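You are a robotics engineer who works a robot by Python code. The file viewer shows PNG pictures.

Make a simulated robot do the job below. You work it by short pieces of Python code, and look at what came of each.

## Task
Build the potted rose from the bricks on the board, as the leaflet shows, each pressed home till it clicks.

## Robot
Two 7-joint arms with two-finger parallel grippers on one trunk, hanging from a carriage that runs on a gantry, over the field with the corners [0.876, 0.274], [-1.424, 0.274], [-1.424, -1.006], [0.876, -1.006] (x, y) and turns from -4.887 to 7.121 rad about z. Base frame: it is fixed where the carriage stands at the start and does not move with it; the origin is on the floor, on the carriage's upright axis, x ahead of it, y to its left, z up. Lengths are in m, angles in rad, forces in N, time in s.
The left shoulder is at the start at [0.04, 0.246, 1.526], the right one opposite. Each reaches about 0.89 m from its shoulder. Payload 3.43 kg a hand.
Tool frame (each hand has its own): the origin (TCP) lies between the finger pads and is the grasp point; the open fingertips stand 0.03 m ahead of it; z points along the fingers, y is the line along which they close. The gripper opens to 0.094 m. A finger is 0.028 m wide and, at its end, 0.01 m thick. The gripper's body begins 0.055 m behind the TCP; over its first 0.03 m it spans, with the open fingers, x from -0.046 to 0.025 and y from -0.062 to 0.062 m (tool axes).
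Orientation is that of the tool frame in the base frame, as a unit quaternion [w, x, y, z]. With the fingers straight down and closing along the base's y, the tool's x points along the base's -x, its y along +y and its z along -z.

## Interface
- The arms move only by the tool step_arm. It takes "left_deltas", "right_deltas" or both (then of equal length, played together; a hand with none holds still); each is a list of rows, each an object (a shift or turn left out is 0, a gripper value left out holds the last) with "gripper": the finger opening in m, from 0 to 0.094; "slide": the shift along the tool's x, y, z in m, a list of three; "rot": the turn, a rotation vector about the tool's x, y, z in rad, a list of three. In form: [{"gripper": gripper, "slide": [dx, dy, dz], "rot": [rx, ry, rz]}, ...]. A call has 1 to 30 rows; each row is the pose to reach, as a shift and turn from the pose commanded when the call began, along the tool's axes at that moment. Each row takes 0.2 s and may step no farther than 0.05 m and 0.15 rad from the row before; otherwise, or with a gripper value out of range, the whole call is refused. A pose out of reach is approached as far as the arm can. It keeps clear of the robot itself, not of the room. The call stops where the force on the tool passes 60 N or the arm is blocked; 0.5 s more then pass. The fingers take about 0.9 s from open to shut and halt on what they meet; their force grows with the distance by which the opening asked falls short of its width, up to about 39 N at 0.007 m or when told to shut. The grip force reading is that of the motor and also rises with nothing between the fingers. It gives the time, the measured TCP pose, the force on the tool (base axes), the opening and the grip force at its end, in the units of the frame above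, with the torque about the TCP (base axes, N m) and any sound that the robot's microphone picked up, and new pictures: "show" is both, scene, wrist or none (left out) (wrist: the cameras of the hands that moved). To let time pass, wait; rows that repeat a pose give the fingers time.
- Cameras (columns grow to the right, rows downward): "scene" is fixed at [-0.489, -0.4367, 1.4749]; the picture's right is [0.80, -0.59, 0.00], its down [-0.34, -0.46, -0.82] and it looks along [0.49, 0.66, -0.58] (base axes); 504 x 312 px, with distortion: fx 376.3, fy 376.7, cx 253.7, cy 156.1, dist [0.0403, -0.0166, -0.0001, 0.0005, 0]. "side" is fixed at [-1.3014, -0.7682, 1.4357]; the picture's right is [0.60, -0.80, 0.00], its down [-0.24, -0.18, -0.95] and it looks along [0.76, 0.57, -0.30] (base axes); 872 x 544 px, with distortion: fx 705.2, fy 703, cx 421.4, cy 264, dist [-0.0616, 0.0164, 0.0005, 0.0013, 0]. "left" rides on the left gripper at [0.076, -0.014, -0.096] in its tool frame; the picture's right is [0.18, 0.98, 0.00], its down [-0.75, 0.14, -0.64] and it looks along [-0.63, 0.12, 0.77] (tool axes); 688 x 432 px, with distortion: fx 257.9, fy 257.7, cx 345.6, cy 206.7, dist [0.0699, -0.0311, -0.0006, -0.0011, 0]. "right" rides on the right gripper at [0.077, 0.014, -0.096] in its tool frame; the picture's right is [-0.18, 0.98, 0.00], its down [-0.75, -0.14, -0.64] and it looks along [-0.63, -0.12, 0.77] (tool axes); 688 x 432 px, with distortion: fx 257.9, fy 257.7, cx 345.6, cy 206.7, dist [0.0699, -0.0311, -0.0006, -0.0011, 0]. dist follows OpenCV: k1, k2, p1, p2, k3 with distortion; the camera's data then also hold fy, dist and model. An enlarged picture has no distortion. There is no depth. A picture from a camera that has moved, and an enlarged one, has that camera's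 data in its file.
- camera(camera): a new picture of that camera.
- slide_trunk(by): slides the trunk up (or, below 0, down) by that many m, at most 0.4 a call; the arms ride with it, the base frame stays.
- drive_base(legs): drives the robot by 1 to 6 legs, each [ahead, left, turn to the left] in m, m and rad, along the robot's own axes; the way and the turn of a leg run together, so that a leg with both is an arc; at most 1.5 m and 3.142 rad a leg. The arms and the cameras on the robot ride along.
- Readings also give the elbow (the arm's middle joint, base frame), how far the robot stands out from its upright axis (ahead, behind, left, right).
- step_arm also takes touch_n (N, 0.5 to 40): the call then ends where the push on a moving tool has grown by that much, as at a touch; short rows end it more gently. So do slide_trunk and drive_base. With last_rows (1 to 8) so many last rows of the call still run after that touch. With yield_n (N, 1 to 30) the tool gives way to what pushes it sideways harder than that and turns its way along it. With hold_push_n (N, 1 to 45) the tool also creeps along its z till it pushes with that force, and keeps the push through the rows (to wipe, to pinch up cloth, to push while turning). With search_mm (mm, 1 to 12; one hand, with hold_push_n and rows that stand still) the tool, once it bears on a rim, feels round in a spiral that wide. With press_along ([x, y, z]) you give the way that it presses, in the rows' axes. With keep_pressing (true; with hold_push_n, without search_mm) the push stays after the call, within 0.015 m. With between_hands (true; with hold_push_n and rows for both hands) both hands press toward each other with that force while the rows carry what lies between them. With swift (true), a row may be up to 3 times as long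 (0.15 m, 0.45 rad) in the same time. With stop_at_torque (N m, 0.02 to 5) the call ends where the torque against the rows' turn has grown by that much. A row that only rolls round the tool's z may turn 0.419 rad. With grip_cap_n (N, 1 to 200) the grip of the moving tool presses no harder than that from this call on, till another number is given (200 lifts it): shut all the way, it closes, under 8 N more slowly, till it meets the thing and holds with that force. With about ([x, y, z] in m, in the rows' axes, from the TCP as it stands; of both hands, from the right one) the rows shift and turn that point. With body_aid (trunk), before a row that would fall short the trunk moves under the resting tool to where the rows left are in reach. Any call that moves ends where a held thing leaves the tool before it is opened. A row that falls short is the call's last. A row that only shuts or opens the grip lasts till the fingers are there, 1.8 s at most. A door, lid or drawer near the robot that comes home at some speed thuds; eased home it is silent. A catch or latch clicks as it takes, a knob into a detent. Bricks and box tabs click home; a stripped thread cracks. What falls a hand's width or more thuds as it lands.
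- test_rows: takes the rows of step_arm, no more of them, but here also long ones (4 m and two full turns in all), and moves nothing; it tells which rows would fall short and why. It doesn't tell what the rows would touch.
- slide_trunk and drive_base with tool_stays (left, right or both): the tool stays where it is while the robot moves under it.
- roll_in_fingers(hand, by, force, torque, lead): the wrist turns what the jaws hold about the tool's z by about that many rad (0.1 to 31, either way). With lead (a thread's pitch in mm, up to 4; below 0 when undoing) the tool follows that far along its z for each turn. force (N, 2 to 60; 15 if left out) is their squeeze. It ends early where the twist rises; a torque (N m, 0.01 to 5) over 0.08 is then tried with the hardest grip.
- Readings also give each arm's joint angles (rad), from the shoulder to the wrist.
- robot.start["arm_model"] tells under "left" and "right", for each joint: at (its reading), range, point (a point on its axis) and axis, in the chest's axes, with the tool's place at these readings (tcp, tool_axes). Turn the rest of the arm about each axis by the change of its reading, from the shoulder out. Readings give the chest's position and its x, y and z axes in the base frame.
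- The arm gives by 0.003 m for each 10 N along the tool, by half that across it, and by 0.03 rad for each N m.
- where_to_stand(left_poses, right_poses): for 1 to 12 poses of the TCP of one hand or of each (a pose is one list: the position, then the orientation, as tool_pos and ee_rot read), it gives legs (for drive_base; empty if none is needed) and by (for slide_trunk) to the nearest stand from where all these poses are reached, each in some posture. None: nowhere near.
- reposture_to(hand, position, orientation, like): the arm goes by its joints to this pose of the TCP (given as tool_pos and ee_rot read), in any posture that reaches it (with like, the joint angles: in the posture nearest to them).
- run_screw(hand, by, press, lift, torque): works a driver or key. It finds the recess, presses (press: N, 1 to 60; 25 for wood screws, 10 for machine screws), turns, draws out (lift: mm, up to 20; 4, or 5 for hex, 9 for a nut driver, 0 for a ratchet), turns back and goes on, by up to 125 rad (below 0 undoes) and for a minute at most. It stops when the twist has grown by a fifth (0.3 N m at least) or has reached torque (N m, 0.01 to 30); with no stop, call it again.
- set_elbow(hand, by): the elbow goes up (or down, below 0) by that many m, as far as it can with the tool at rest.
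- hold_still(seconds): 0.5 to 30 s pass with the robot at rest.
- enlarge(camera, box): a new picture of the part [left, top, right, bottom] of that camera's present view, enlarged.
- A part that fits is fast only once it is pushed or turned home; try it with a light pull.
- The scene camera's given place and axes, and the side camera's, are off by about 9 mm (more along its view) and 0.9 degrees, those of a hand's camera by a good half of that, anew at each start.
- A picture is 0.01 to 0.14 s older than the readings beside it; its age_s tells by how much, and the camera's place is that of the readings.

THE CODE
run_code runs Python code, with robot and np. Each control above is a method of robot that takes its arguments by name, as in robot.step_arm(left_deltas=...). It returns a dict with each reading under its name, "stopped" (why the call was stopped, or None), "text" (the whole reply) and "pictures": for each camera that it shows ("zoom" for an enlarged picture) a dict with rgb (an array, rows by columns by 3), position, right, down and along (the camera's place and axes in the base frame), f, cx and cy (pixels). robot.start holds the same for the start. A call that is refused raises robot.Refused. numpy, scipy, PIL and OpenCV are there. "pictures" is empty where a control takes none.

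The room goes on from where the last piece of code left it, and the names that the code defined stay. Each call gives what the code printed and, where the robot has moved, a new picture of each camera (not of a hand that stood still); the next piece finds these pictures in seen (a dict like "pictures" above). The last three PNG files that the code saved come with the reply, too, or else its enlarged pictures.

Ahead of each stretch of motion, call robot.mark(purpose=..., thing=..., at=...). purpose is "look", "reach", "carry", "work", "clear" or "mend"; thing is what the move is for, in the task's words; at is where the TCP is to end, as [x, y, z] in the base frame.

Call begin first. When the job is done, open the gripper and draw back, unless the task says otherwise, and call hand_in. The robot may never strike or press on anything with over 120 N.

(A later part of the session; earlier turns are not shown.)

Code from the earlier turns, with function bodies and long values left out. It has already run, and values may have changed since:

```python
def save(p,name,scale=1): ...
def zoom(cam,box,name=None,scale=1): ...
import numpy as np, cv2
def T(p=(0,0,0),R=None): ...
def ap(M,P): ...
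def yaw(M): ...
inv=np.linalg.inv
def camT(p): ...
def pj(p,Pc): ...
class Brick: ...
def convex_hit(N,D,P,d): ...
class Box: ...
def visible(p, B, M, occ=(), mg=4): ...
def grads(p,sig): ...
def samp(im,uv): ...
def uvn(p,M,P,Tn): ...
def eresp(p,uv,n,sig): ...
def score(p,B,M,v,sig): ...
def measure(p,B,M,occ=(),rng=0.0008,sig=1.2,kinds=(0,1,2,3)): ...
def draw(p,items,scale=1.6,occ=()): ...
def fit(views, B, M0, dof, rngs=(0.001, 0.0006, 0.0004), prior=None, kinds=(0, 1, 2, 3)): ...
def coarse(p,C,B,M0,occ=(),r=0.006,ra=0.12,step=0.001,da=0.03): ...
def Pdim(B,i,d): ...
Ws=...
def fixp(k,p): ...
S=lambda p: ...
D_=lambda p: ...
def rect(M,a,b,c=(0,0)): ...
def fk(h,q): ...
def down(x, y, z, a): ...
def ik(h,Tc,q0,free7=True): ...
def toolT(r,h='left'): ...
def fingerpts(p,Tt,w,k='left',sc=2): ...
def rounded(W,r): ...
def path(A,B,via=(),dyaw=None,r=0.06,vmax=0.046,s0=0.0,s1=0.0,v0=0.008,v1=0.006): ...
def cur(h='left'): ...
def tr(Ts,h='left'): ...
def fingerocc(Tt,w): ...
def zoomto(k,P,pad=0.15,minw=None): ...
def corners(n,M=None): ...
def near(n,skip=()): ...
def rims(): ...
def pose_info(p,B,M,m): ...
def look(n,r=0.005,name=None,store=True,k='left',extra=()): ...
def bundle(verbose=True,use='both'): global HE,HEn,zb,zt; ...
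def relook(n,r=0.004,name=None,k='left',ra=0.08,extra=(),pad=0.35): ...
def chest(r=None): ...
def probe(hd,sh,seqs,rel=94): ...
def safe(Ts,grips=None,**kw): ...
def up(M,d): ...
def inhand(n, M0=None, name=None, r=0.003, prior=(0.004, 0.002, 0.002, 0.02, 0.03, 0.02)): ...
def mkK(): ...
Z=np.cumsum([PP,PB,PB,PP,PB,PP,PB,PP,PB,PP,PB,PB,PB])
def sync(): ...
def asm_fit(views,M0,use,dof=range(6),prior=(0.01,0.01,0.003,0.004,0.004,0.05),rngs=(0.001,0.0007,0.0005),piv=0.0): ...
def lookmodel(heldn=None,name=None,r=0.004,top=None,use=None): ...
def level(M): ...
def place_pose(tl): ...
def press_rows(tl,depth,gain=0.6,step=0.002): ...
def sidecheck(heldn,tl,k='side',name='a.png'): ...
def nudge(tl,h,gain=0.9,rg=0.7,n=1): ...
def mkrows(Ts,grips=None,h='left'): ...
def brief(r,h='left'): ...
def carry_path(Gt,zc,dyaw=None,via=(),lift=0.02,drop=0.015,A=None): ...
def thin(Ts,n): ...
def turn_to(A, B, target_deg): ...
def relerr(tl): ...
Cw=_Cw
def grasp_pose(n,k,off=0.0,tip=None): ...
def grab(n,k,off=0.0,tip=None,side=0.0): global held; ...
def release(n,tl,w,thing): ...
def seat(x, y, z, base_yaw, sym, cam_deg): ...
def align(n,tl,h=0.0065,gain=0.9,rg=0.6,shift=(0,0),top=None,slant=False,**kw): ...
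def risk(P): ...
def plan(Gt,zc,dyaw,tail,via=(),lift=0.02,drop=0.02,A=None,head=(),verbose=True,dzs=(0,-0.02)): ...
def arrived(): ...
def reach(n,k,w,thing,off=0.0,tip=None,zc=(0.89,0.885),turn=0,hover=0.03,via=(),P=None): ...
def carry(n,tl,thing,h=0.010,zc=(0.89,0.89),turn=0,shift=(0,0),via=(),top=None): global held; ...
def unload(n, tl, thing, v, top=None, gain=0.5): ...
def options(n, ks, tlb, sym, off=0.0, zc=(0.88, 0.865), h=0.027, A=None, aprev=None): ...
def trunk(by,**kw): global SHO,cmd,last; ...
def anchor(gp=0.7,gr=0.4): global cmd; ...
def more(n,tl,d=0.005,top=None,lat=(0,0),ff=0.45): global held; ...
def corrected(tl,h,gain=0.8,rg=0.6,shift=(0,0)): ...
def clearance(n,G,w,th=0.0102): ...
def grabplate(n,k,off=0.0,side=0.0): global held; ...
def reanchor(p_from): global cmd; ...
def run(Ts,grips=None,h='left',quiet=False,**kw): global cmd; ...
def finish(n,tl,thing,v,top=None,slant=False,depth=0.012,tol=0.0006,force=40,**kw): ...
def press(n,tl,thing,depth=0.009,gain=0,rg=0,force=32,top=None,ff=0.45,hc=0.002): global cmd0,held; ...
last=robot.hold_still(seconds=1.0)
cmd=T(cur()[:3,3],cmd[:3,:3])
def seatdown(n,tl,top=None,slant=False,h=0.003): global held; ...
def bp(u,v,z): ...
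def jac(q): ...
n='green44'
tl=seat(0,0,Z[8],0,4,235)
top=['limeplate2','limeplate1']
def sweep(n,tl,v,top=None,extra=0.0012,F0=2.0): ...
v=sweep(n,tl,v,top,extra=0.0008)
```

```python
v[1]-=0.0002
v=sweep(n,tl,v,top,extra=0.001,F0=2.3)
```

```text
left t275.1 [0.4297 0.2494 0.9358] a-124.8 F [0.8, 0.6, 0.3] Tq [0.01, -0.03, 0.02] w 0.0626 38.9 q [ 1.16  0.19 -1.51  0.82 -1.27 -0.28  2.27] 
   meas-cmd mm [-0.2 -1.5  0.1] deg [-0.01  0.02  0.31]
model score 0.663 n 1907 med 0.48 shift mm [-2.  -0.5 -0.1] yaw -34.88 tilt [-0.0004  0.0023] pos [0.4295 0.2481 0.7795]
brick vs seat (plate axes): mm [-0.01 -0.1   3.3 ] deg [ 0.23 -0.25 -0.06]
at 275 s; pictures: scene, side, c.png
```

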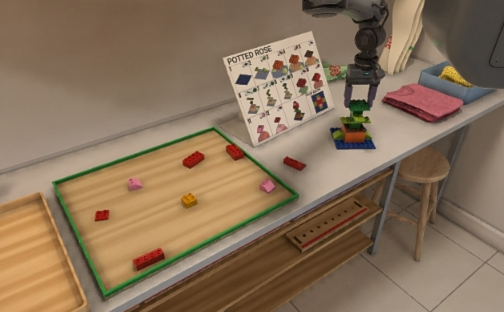

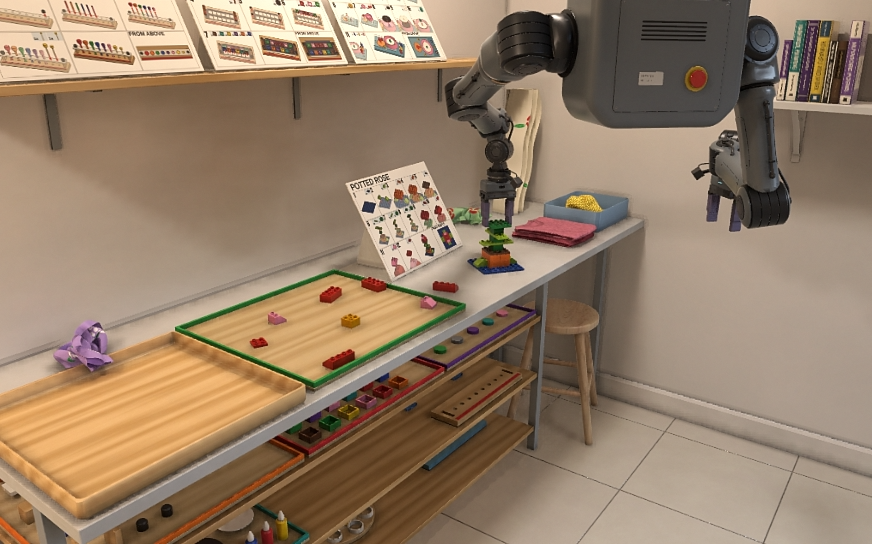

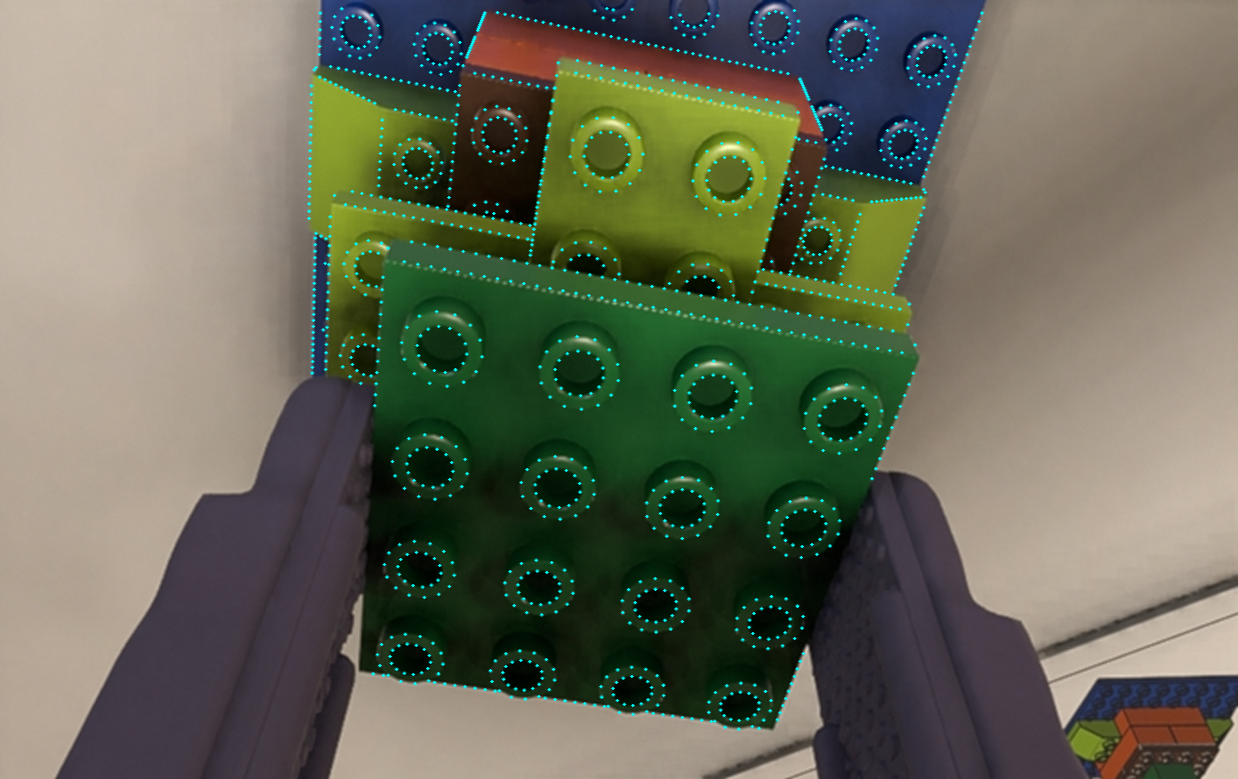

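```python
ck,v=press(n,tl,'green square plate',depth=0.0095,force=40,top=top);print(ck)
```

```text
left t276.5 [0.4299 0.2487 0.9321] a-125.0 F [-0.3, 1.0, 22.4] Tq [-0.03, 0.08, 0.01] w 0.0626 38.9 q [ 1.15  0.2  -1.51  0.83 -1.26 -0.29  2.26] 
   > heard: click
   meas-cmd mm [4.3 0.8 9.2] deg [ 0.15 -0.03  0.15]
held green44 score 0.856 n 548 med 0.25 tool xyz mm [ 1.15 -0.24 31.35] yaw 89.88 tilt deg [ 0.15 -0.04]
model score 0.686 n 1850 med 0.46 shift mm [ 0.1 -0.3 -0.3] yaw -35.01 tilt [0.0007 0.0003] pos [0.4296 0.2478 0.7792]
brick vs seat (plate axes): mm [ 0.01 -0.15 -0.07] deg [ 0.3  -0.33 -0.08]
True
at 277 s; pictures: scene, left, side, c.png
```

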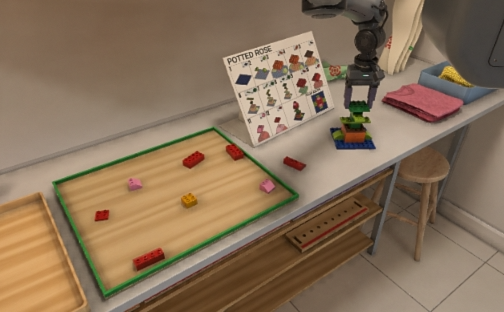

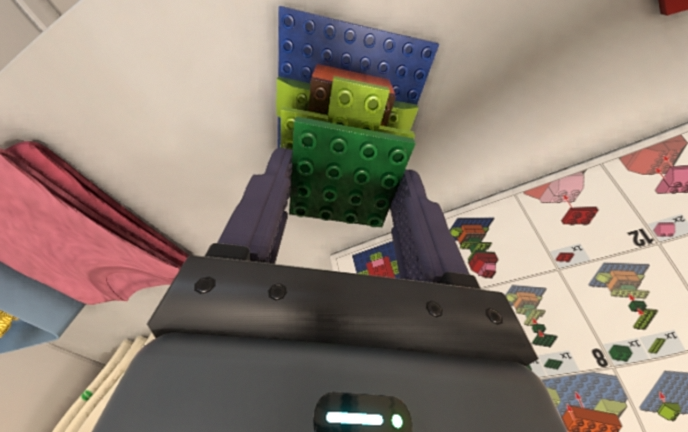

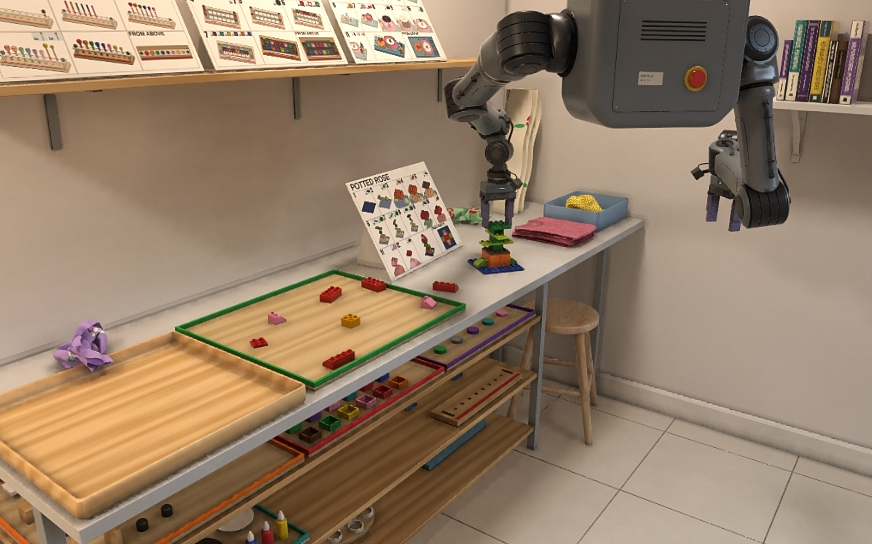

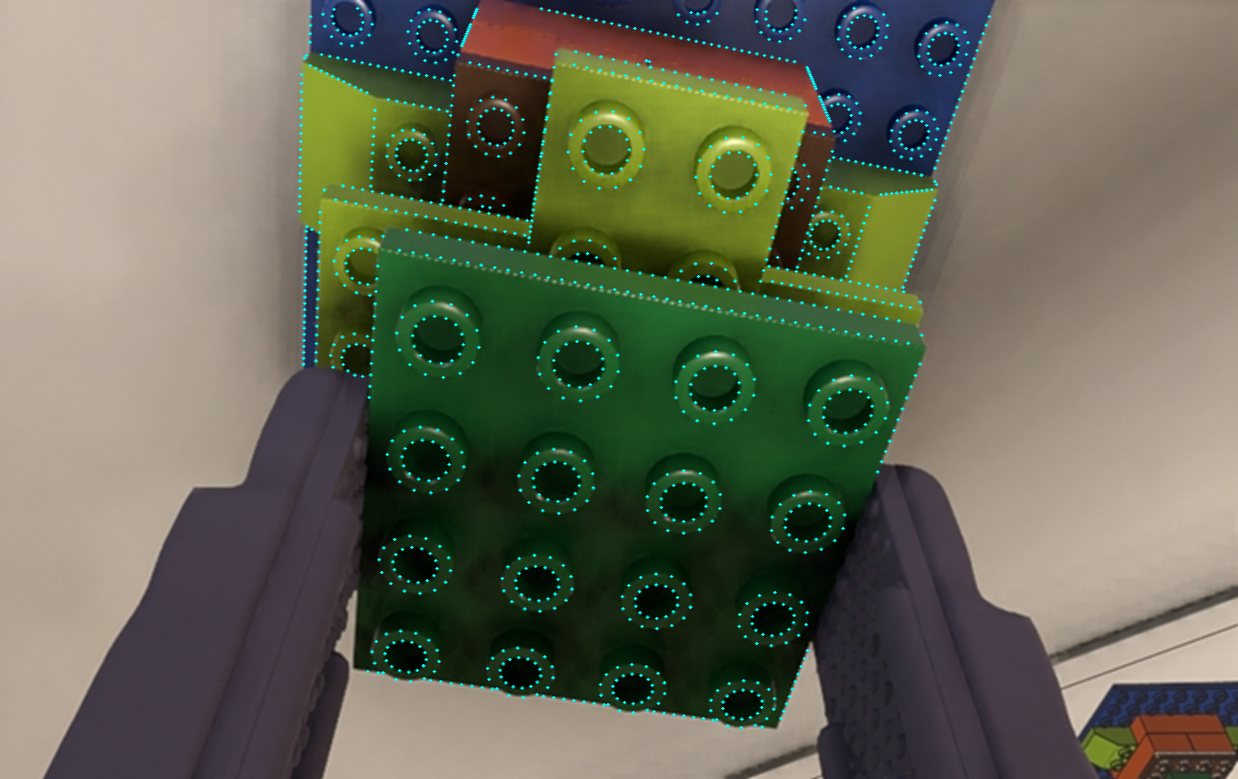

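```python
release(n,tl,0.078,'green square plate');anchor(0.7,0)
zoom('scene',[225,55,335,150],'a.png',2.4)
z=zoom('left',[420,100,688,330]);save(z['rgb'][::-1,::-1].copy(),'b.png',2)
z=zoom('side',[372,196,462,280],'c.png',1.6)
```

```text
left t278.1 [0.4318 0.2473 0.9306] a-125.0 F [-0.7, -0.3, -0.8] Tq [0.0, -0.01, -0.02] w 0.0779 0.1 q [ 1.15  0.18 -1.51  0.79 -1.26 -0.27  2.25] 
   meas-cmd mm [ 1.9 -2.5 -1.8] deg [-0.27  0.27  0.15]
model score 0.695 n 1494 med 0.47 shift mm [ 1.3 -1.1 -0.7] yaw -34.96 tilt [0.0014 0.0021] pos [0.4309 0.2467 0.7785]
at 278 s; pictures: scene, left, side, a.png, b.png, c.png
```

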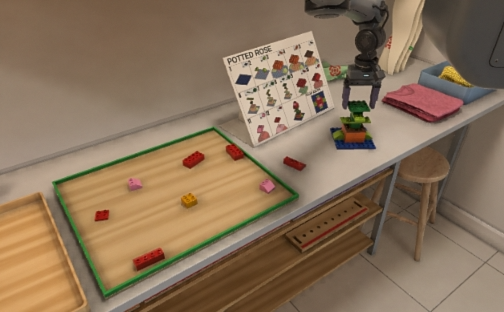

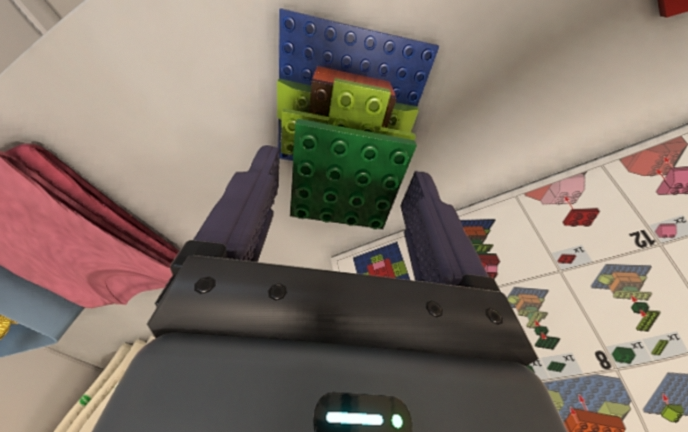

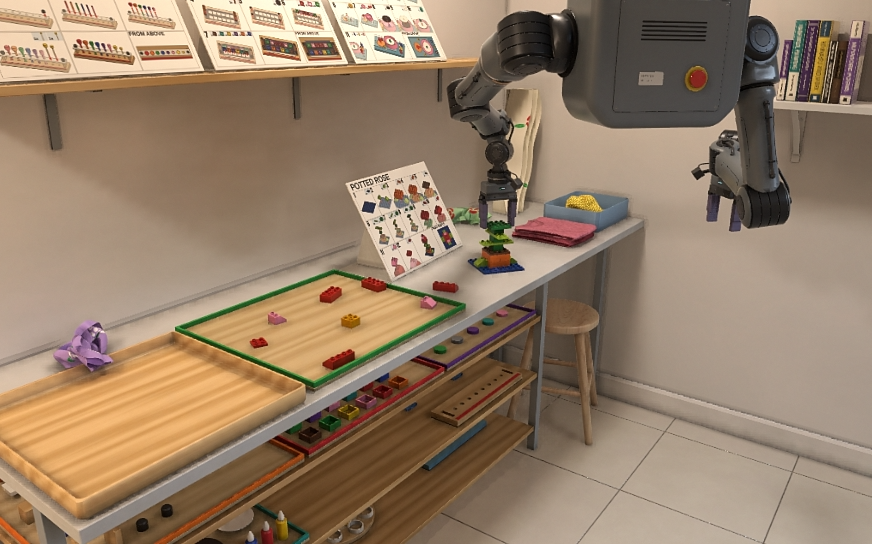

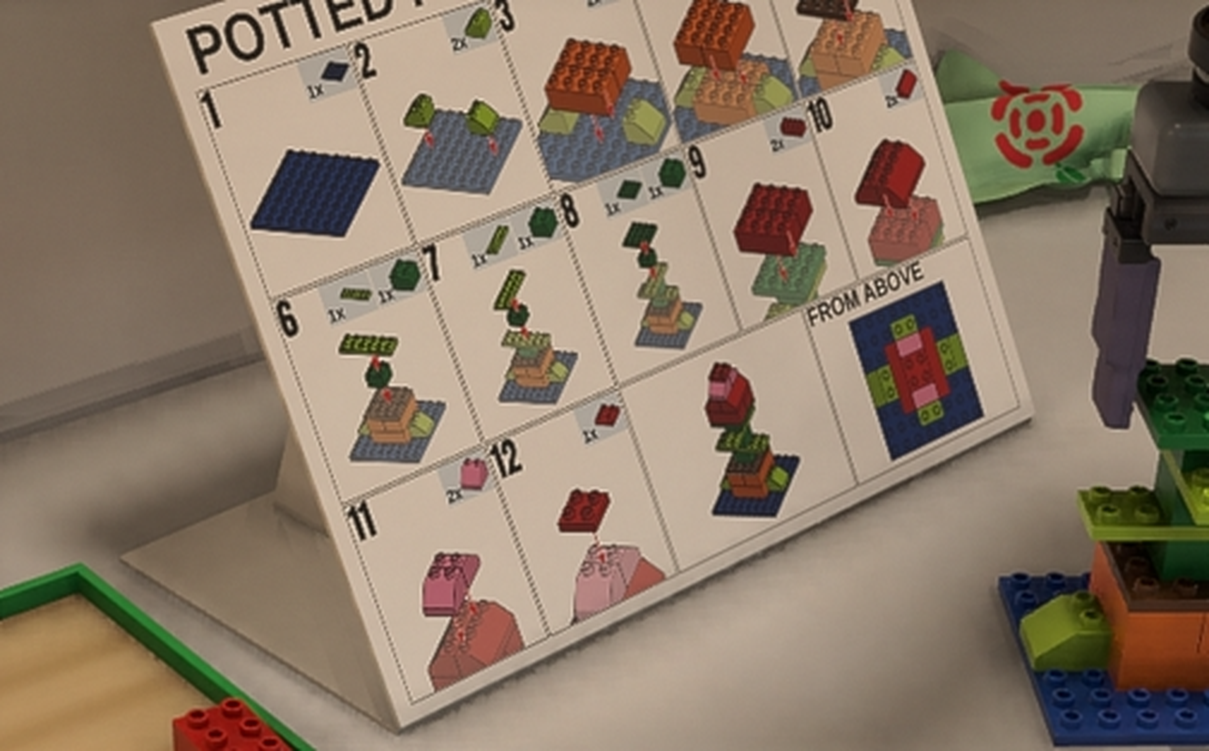

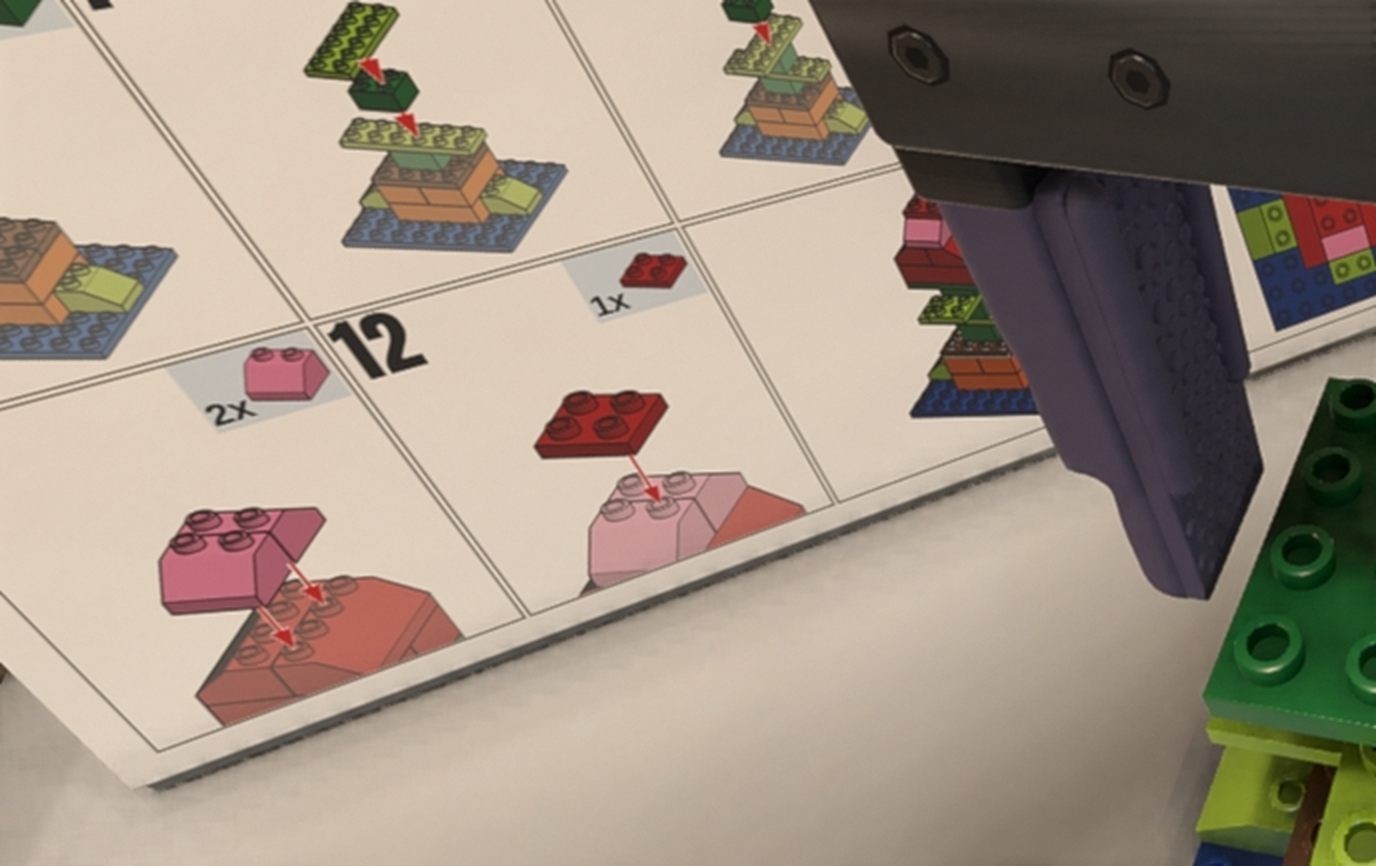

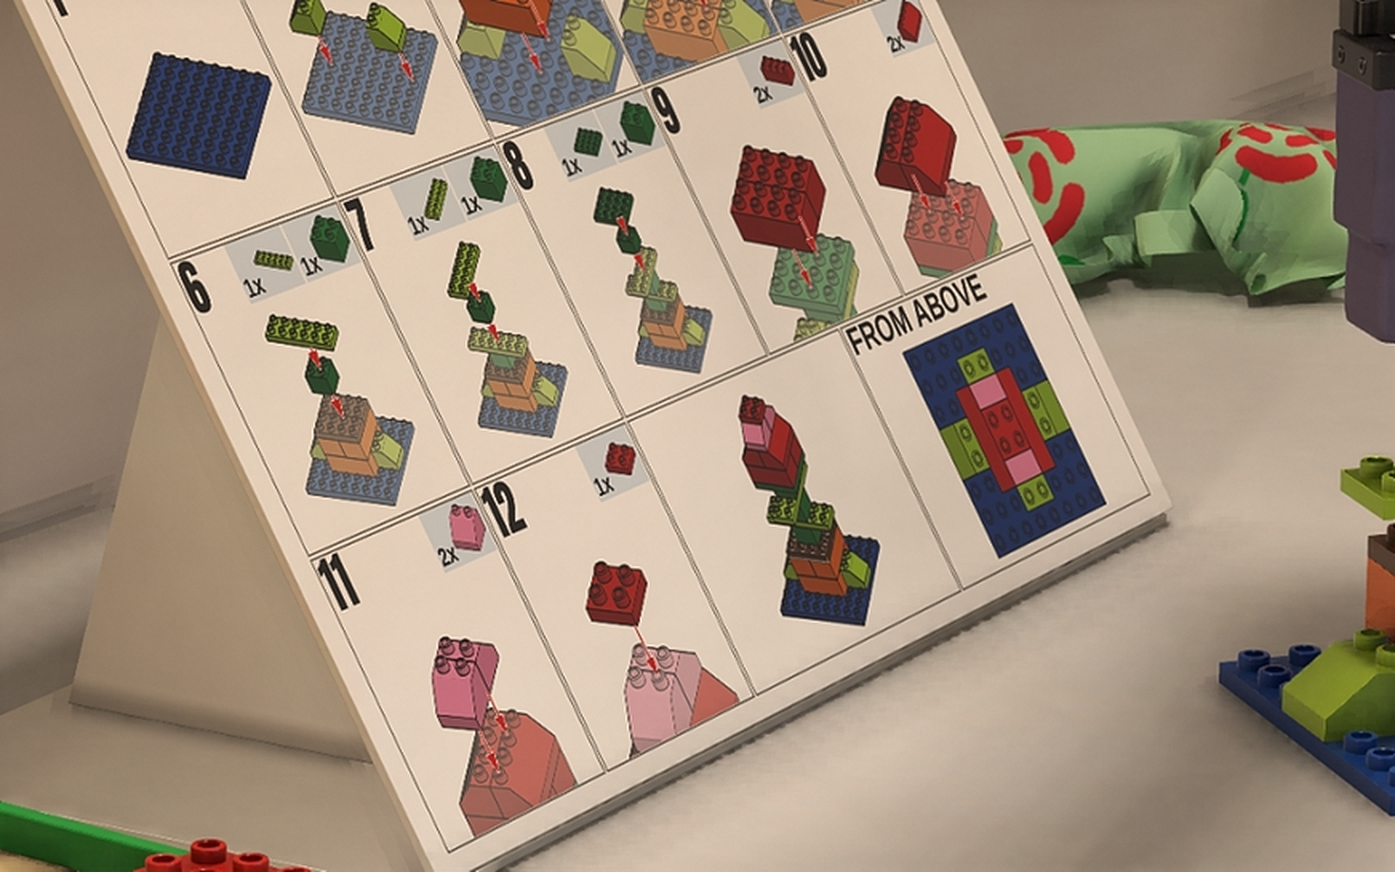

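```python
n='red2'
for k in (1,3):
    for off in (0,0.003): print(k,off,round(np.degrees(yaw(grasp_pose(n,k)))%360),clearance(n,grasp_pose(n,k,off),0.078))
def rayc(k,u,v):
    p=seen[k];Ci=inv(Cw(k,p));d=Ci[:3,:3]@np.array([(u-p['cx'])/p['f'],(v-p['cy'])/p['f'],1]);return Ci[:3,3],d/np.linalg.norm(d)
def tri2(a,b):
    (o1,d1),(o2,d2)=a,b;s=np.linalg.lstsq(np.c_[d1,-d2],o2-o1,rcond=None)[0];return (o1+d1*s[0]+o2+d2*s[1])/2,np.linalg.norm(o1+d1*s[0]-o2-d2*s[1])
for nm,s,d in (('BL',(253,147),(394,283)),('BR',(333,109),(464,246)),('TL',(223,57),(345,182)),('TR',(312,31),(424,162))):
    P_,e=tri2(rayc('scene',*s),rayc('side',*d));print(nm,np.round(P_,3),round(e,4))
```

```text
1 0 354 {'rim': np.float64(4.7)}
1 0.003 354 {'rim': np.float64(1.7)}
3 0 174 {'rim': np.float64(4.7)}
3 0.003 174 {'rim': np.float64(7.7)}
BL [0.119 0.389 0.785] 0.0097
BR [0.521 0.422 0.789] 0.005
TL [0.115 0.552 1.044] 0.0001
TR [0.547 0.602 1.037] 0.0038
at 278 s; pictures: none, as the robot has not moved
```

```python
reach(n,3,0.078,'red brick',off=0.003,zc=(0.96,0.88),turn=-61,via=[np.array([0.12,0.325,0.895])])
print(clearance(n,grasp_pose(n,3,0.003),0.078),last['left_elbow'])
```

```text
plan rows 14 turn -61 (0, 0, 0, 0, 0)
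left t281.4 [0.0414 0.3919 0.86  ] a174.0 F [0.2, -0.4, -0.8] Tq [0.0, 0.01, -0.01] w 0.0779 0.0 q [ 1.01  1.04 -1.74  1.2  -0.87 -0.04  0.8 ] 
   meas-cmd mm [-1.4 -2.9  0.9] deg [-0.34  0.02 -0.02]
red2 left score 0.8 n 348 med 0.43 shift mm [-0.  -0.8] deg -0.33
{'rim': np.float64(7.4)} [-0.1135, 0.2446, 1.3128]
at 281 s; pictures: scene, left, side, a.png
```

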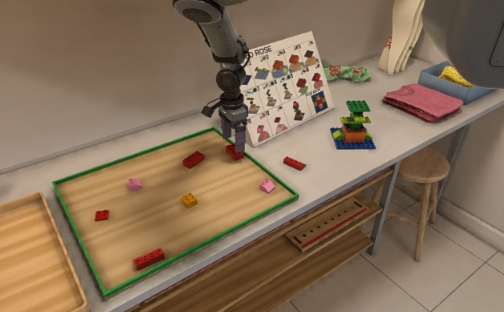

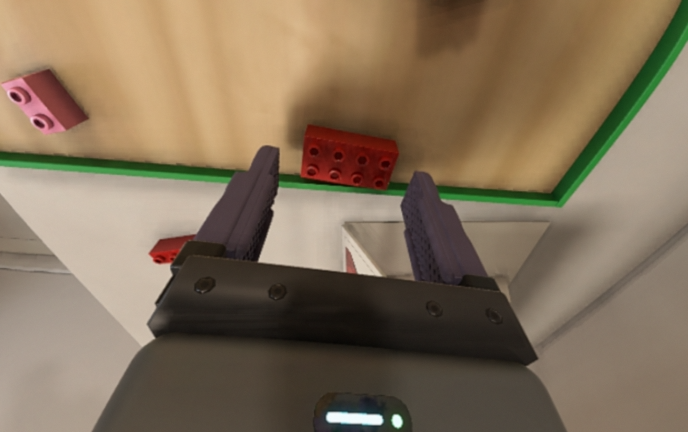

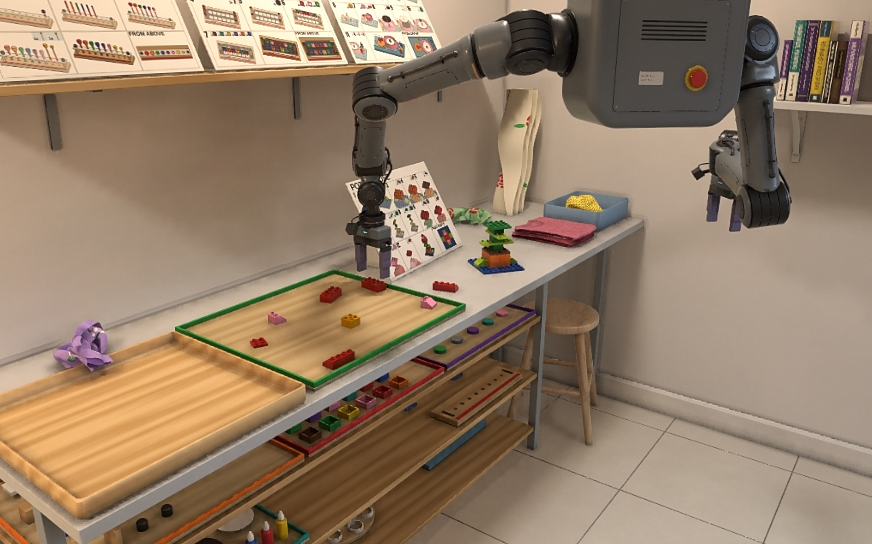

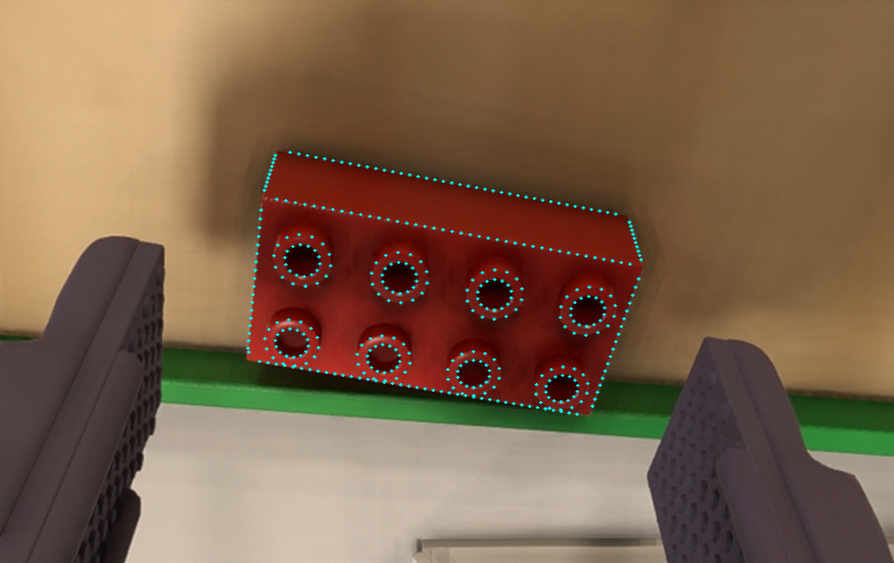

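```python
p=zoom('left',[270,110,430,210]);C=Cw('left',p);Ci=inv(C)
rgb=p['rgb'].astype(int);g=(rgb[...,1]>rgb[...,0]*1.5)&(rgb[...,1]>30)&(rgb[...,2]>rgb[...,0]*0.75)
xs=[]
for u in range(0,rgb.shape[1],12):
    vs=np.where(g[:,u])[0]
    if len(vs)>20: xs.append(bp(u,vs.min()-0.5,0.7861))
xs=np.array(xs);print(np.round(xs[:,:2],4).tolist())
xr=np.percentile(xs[:,0],20);print('rim x',xr)
if xr>0.066: grab(n,3,off=0.003)
tl=seat(0,0.016,Z[9],0,2,235);print(np.degrees(yaw(place_pose(tl))),place_pose(tl)[:3,3])
```

```text
[[0.0764, 0.3416], [0.0766, 0.3438], [0.0767, 0.3461], [0.0767, 0.3484], [0.0767, 0.3506], [0.0767, 0.3529], [0.0765, 0.3552], [0.0768, 0.3574], [0.0768, 0.3597], [0.0771, 0.362], [0.0771, 0.3643], [0.0774, 0.3665], [0.0772, 0.3688], [0.0772, 0.3711], [0.0772, 0.3734], [0.0772, 0.3757], [0.0773, 0.378], [0.0771, 0.3803], [0.0771, 0.3826], [0.0771, 0.3849], [0.0771, 0.3872], [0.0772, 0.3895], [0.0772, 0.3918], [0.0772, 0.3941], [0.0772, 0.3964], [0.0773, 0.3987], [0.0773, 0.401], [0.0773, 0.4034], [0.0774, 0.4057], [0.0774, 0.408], [0.0776, 0.4104], [0.0774, 0.4127], [0.0777, 0.415], [0.0777, 0.4174], [0.078, 0.4197], [0.0767, 0.4289], [0.0767, 0.4312], [0.0767, 0.4336], [0.0768, 0.4359], [0.0765, 0.4382], [0.0766, 0.4406], [0.0764, 0.4429]]
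rim x 0.07669528518304178
left t283.2 [0.0423 0.3959 0.8239] a173.7 F [-0.2, 0.9, 0.4] Tq [0.02, -0.01, -0.02] w 0.0779 0.0 q [ 0.95  0.96 -1.75  1.06 -0.8   0.    0.76] 
   meas-cmd mm [-0.5  1.9 -1.2] deg [ 0.1  -0.24 -0.04]
red2 left score 0.801 n 335 med 0.44 shift mm [-0.4  1.3] deg 0.02
before closing: brick in tool mm [-3.  -0.7 37.9]
grip 0.0624 38.6 [0.0, -0.7, 0.2]
held red2 score 0.841 n 291 med 0.4 tool xyz mm [-3.44 -0.17 37.98] yaw 89.92 tilt deg [0.02 0.12]
-124.88472762405547 [0.43823544 0.25754316 0.94449764]
at 284 s; pictures: scene, left, side, 664_zoom.png, 667_zoom.png, 669_zoom.png
```

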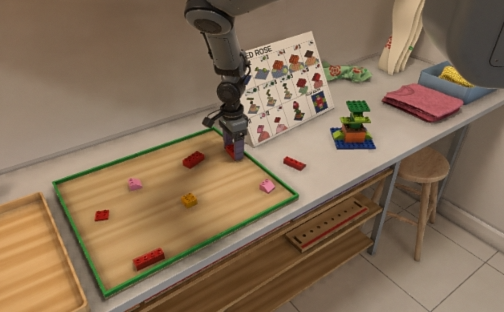

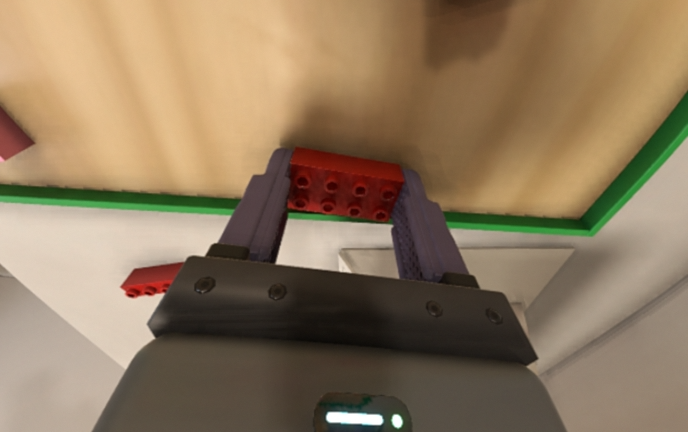

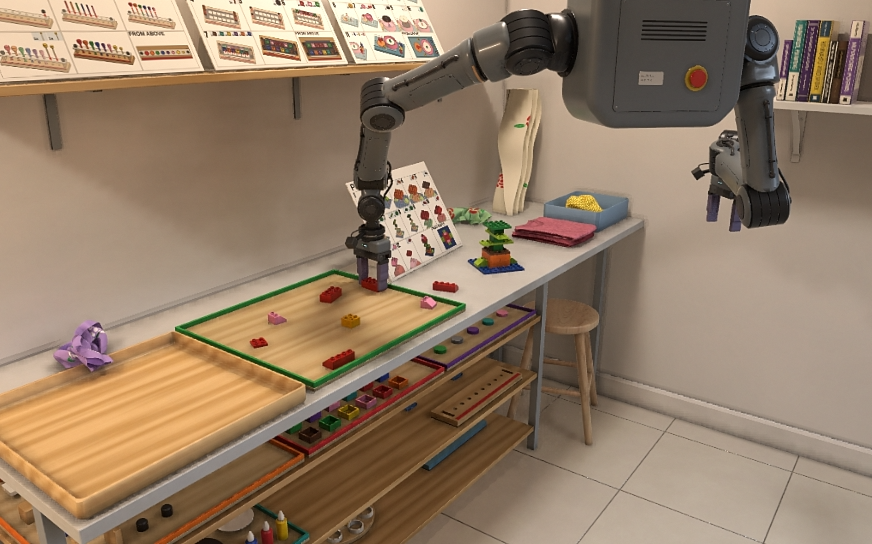

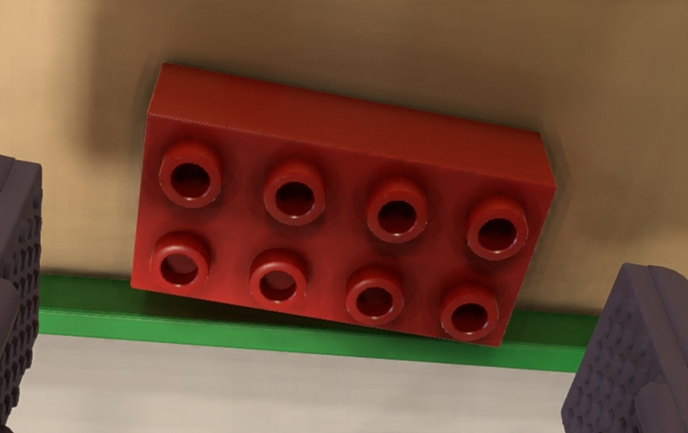

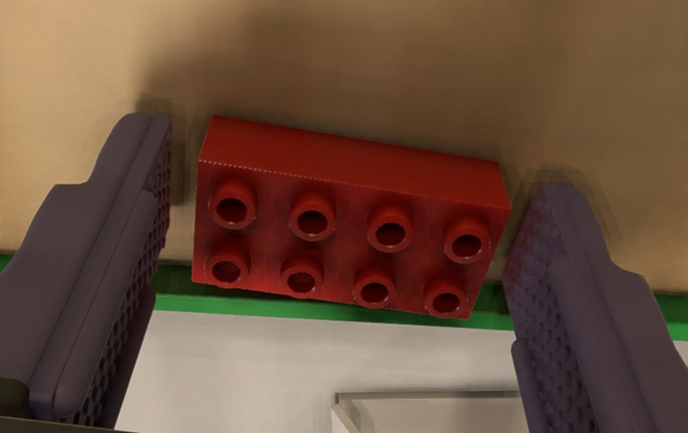

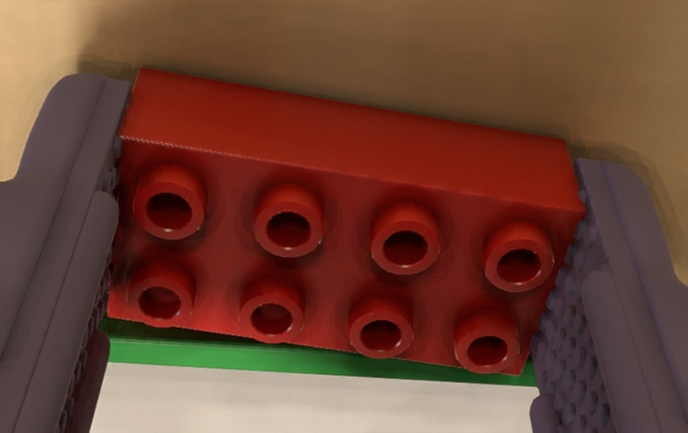

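```python
top=['green44']
v=carry(n,tl,'red brick',h=0.016,zc=(0.885,0.985),turn=61,top=top,via=[np.array([0.12,0.325,0.915])])
```

```text
plan rows 15 turn 61 (0, 0, 0, 0, np.float64(1.9))
left t287.9 [0.4367 0.2549 0.9591] a-125.1 F [-0.2, -0.3, -0.4] Tq [0.02, 0.0, 0.02] w 0.0624 38.7 q [ 1.26  0.19 -1.65  0.85 -1.26 -0.14  2.35] 
   meas-cmd mm [-1.3 -2.3 -1.4] deg [ 0.29  0.02 -0.19]
held red2 score 0.855 n 296 med 0.35 tool xyz mm [-3.3  -0.19 38.07] yaw 89.92 tilt deg [ 0.12 -0.26]
model score 0.681 n 2064 med 0.46 shift mm [-1.2  0.9  0.2] yaw -34.88 tilt [0.0035 0.0001] pos [0.4297 0.2476 0.7788]
brick vs seat (plate axes): mm [ 1.28 -2.92 14.3 ] deg [-0.03 -0.08 -0.27]
at 288 s; pictures: scene, left, side, c.png
```

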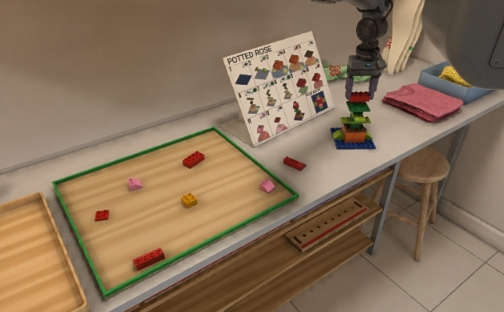

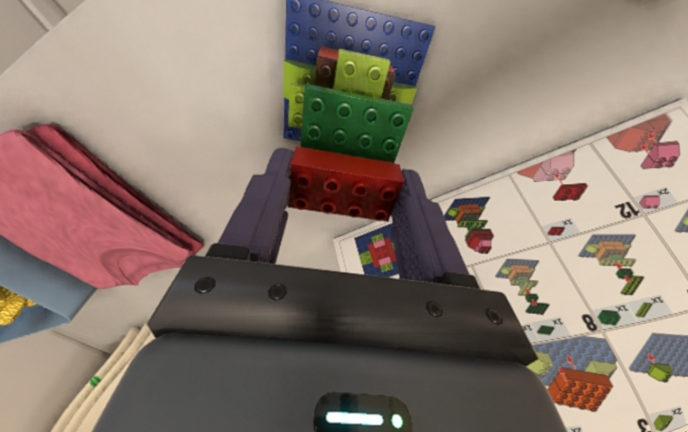

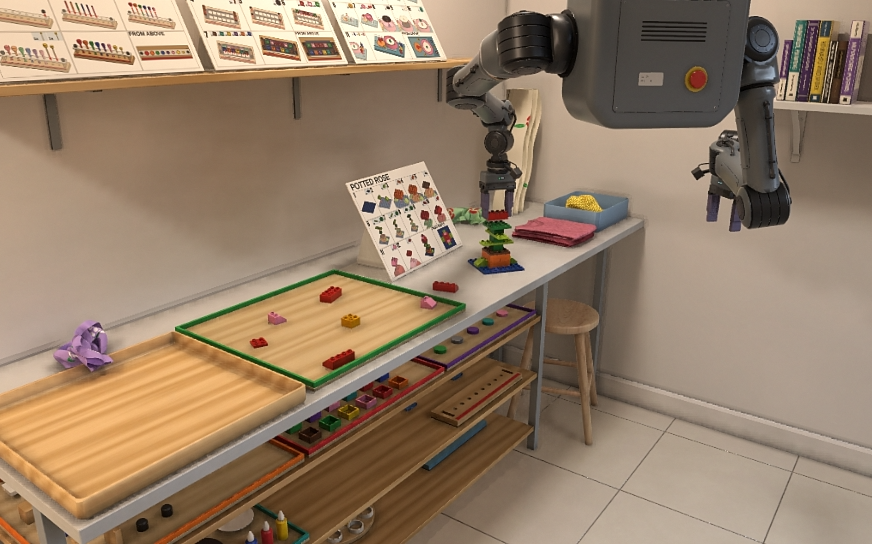

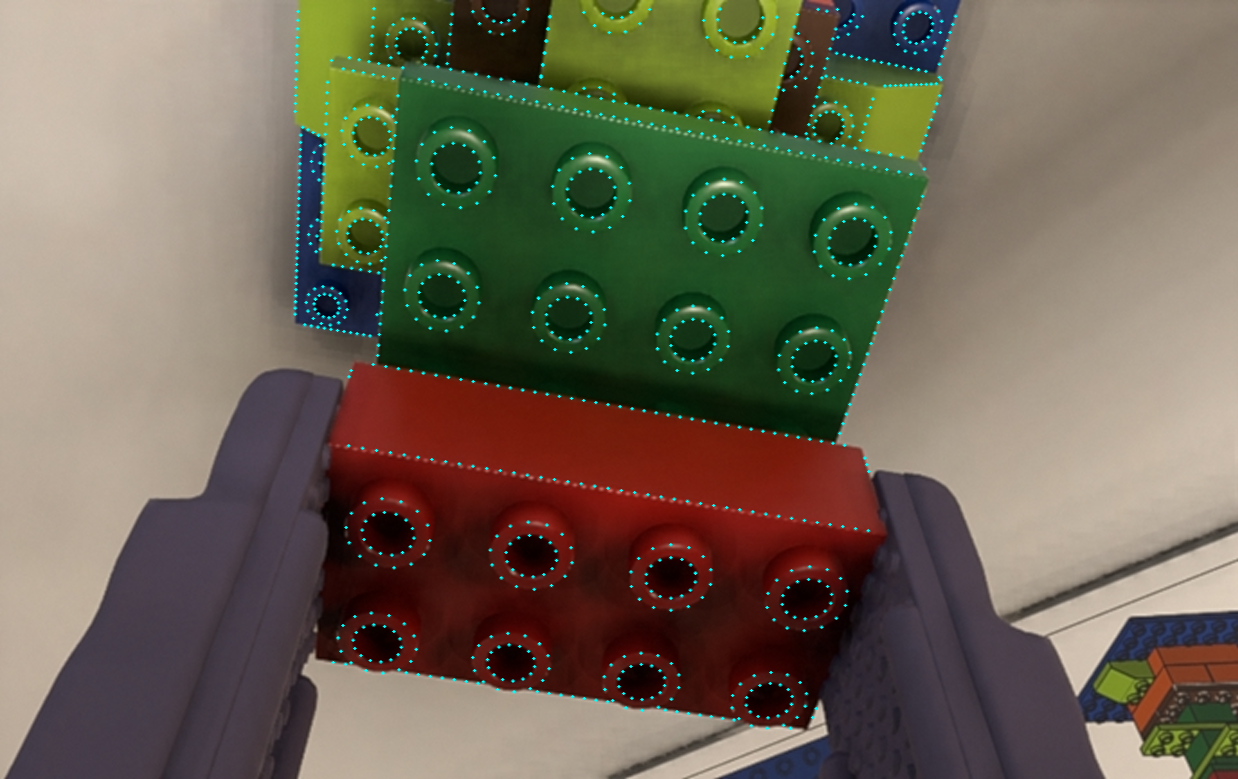

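```python
v=seatdown(n,tl,top,h=0.003);print(last['left_elbow'])
```

```text
left t288.7 [0.4368 0.2567 0.9478] a-125.1 F [-0.8, -0.6, -0.5] Tq [0.0, -0.03, 0.04] w 0.0624 39.1 q [ 1.25  0.17 -1.66  0.79 -1.24 -0.13  2.31] 
   meas-cmd mm [-0.7 -1.3 -0.4] deg [ 0.19 -0.06 -0.21]
model score 0.646 n 1948 med 0.42 shift mm [-0.5 -1.4 -0.4] yaw -35.02 tilt [ 0.0028 -0.0005] pos [0.4291 0.2462 0.7784]
brick vs seat (plate axes): mm [-0.02  0.2   3.36] deg [-0.09 -0.06 -0.14]
[0.1796, 0.1926, 1.3115]
at 289 s; pictures: scene, left, side, c.png
```

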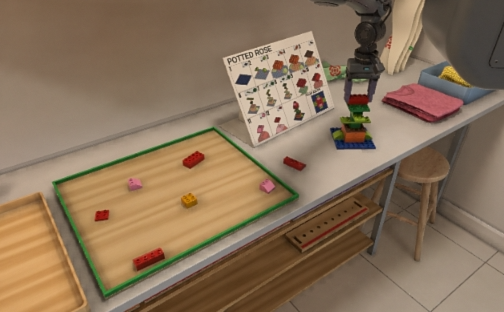

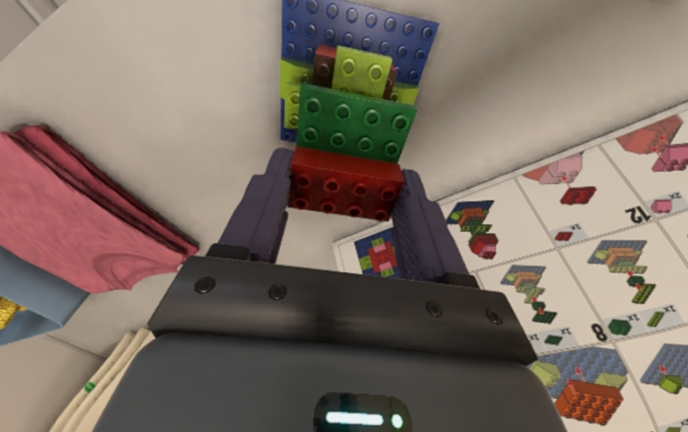

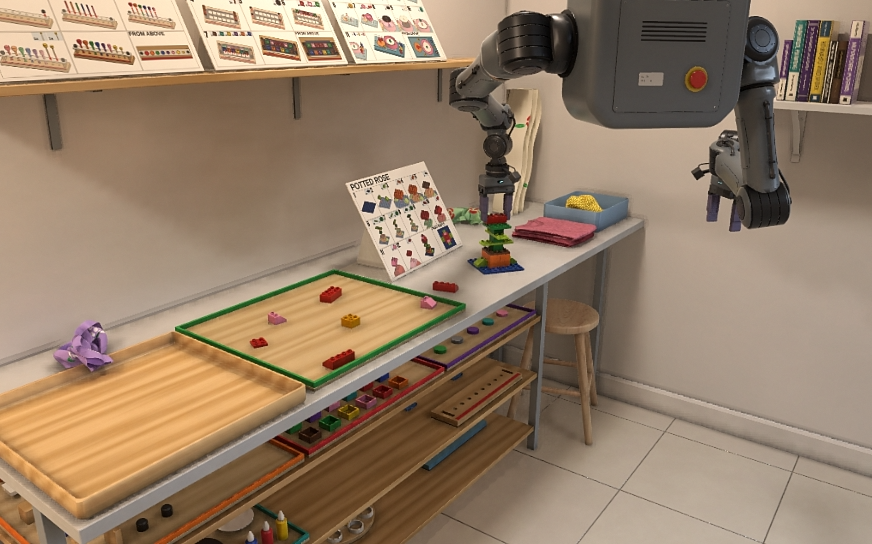

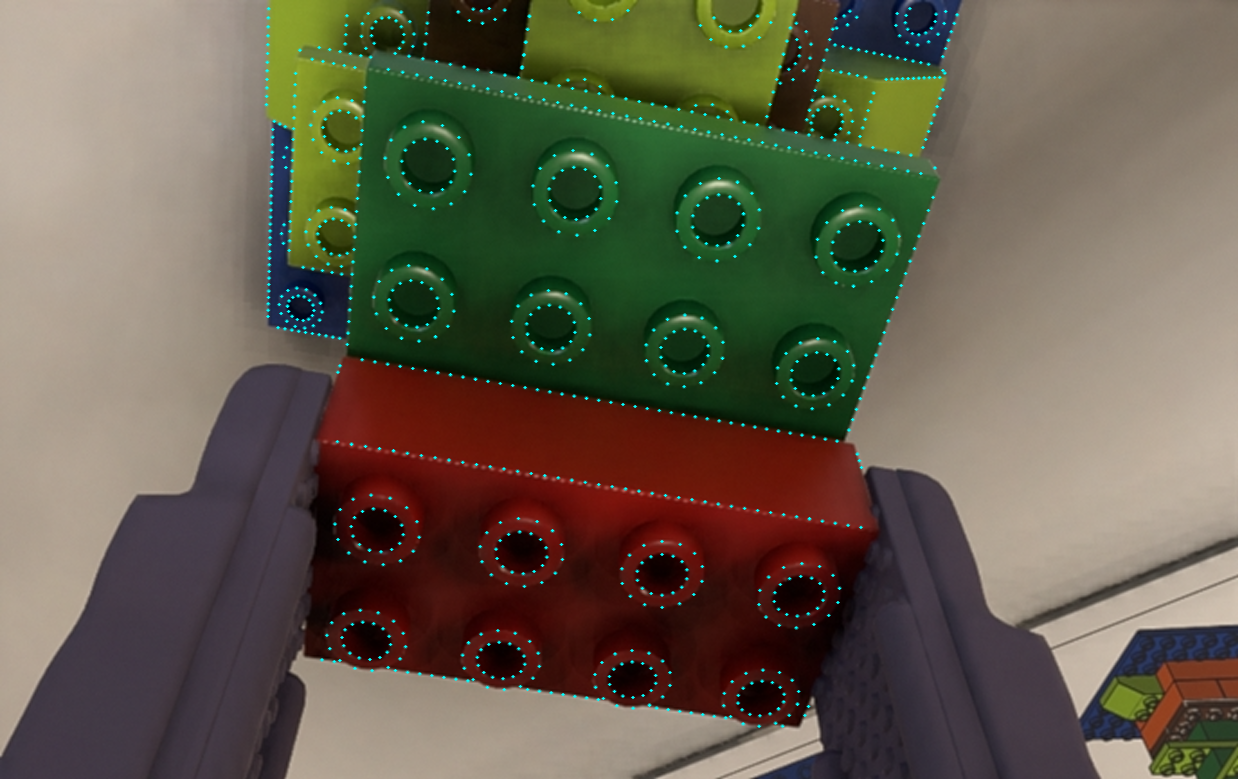

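```python
ck,v=press(n,tl,'red brick',depth=0.012,force=40,top=top);print(ck)
```

```text
left t290.1 [0.4378 0.2599 0.9443] a-125.1 F [0.4, -1.0, 19.6] Tq [0.0, -0.03, 0.02] w 0.0624 39.0 q [ 1.24  0.17 -1.66  0.8  -1.23 -0.14  2.31] 
   meas-cmd mm [ 5.4  5.5 11.4] deg [ 0.2  -0.57 -0.21]
held red2 score 0.874 n 294 med 0.28 tool xyz mm [-3.29 -0.18 38.08] yaw 89.93 tilt deg [ 0.09 -0.29]
model score 0.679 n 1799 med 0.53 shift mm [1.  2.2 0.2] yaw -34.98 tilt [-0.0014 -0.0045] pos [0.4302 0.2484 0.7786]
brick vs seat (plate axes): mm [-0.2   1.92 -0.4 ] deg [-0.14 -0.39 -0.16]
False
at 290 s; pictures: scene, left, side, c.png
```

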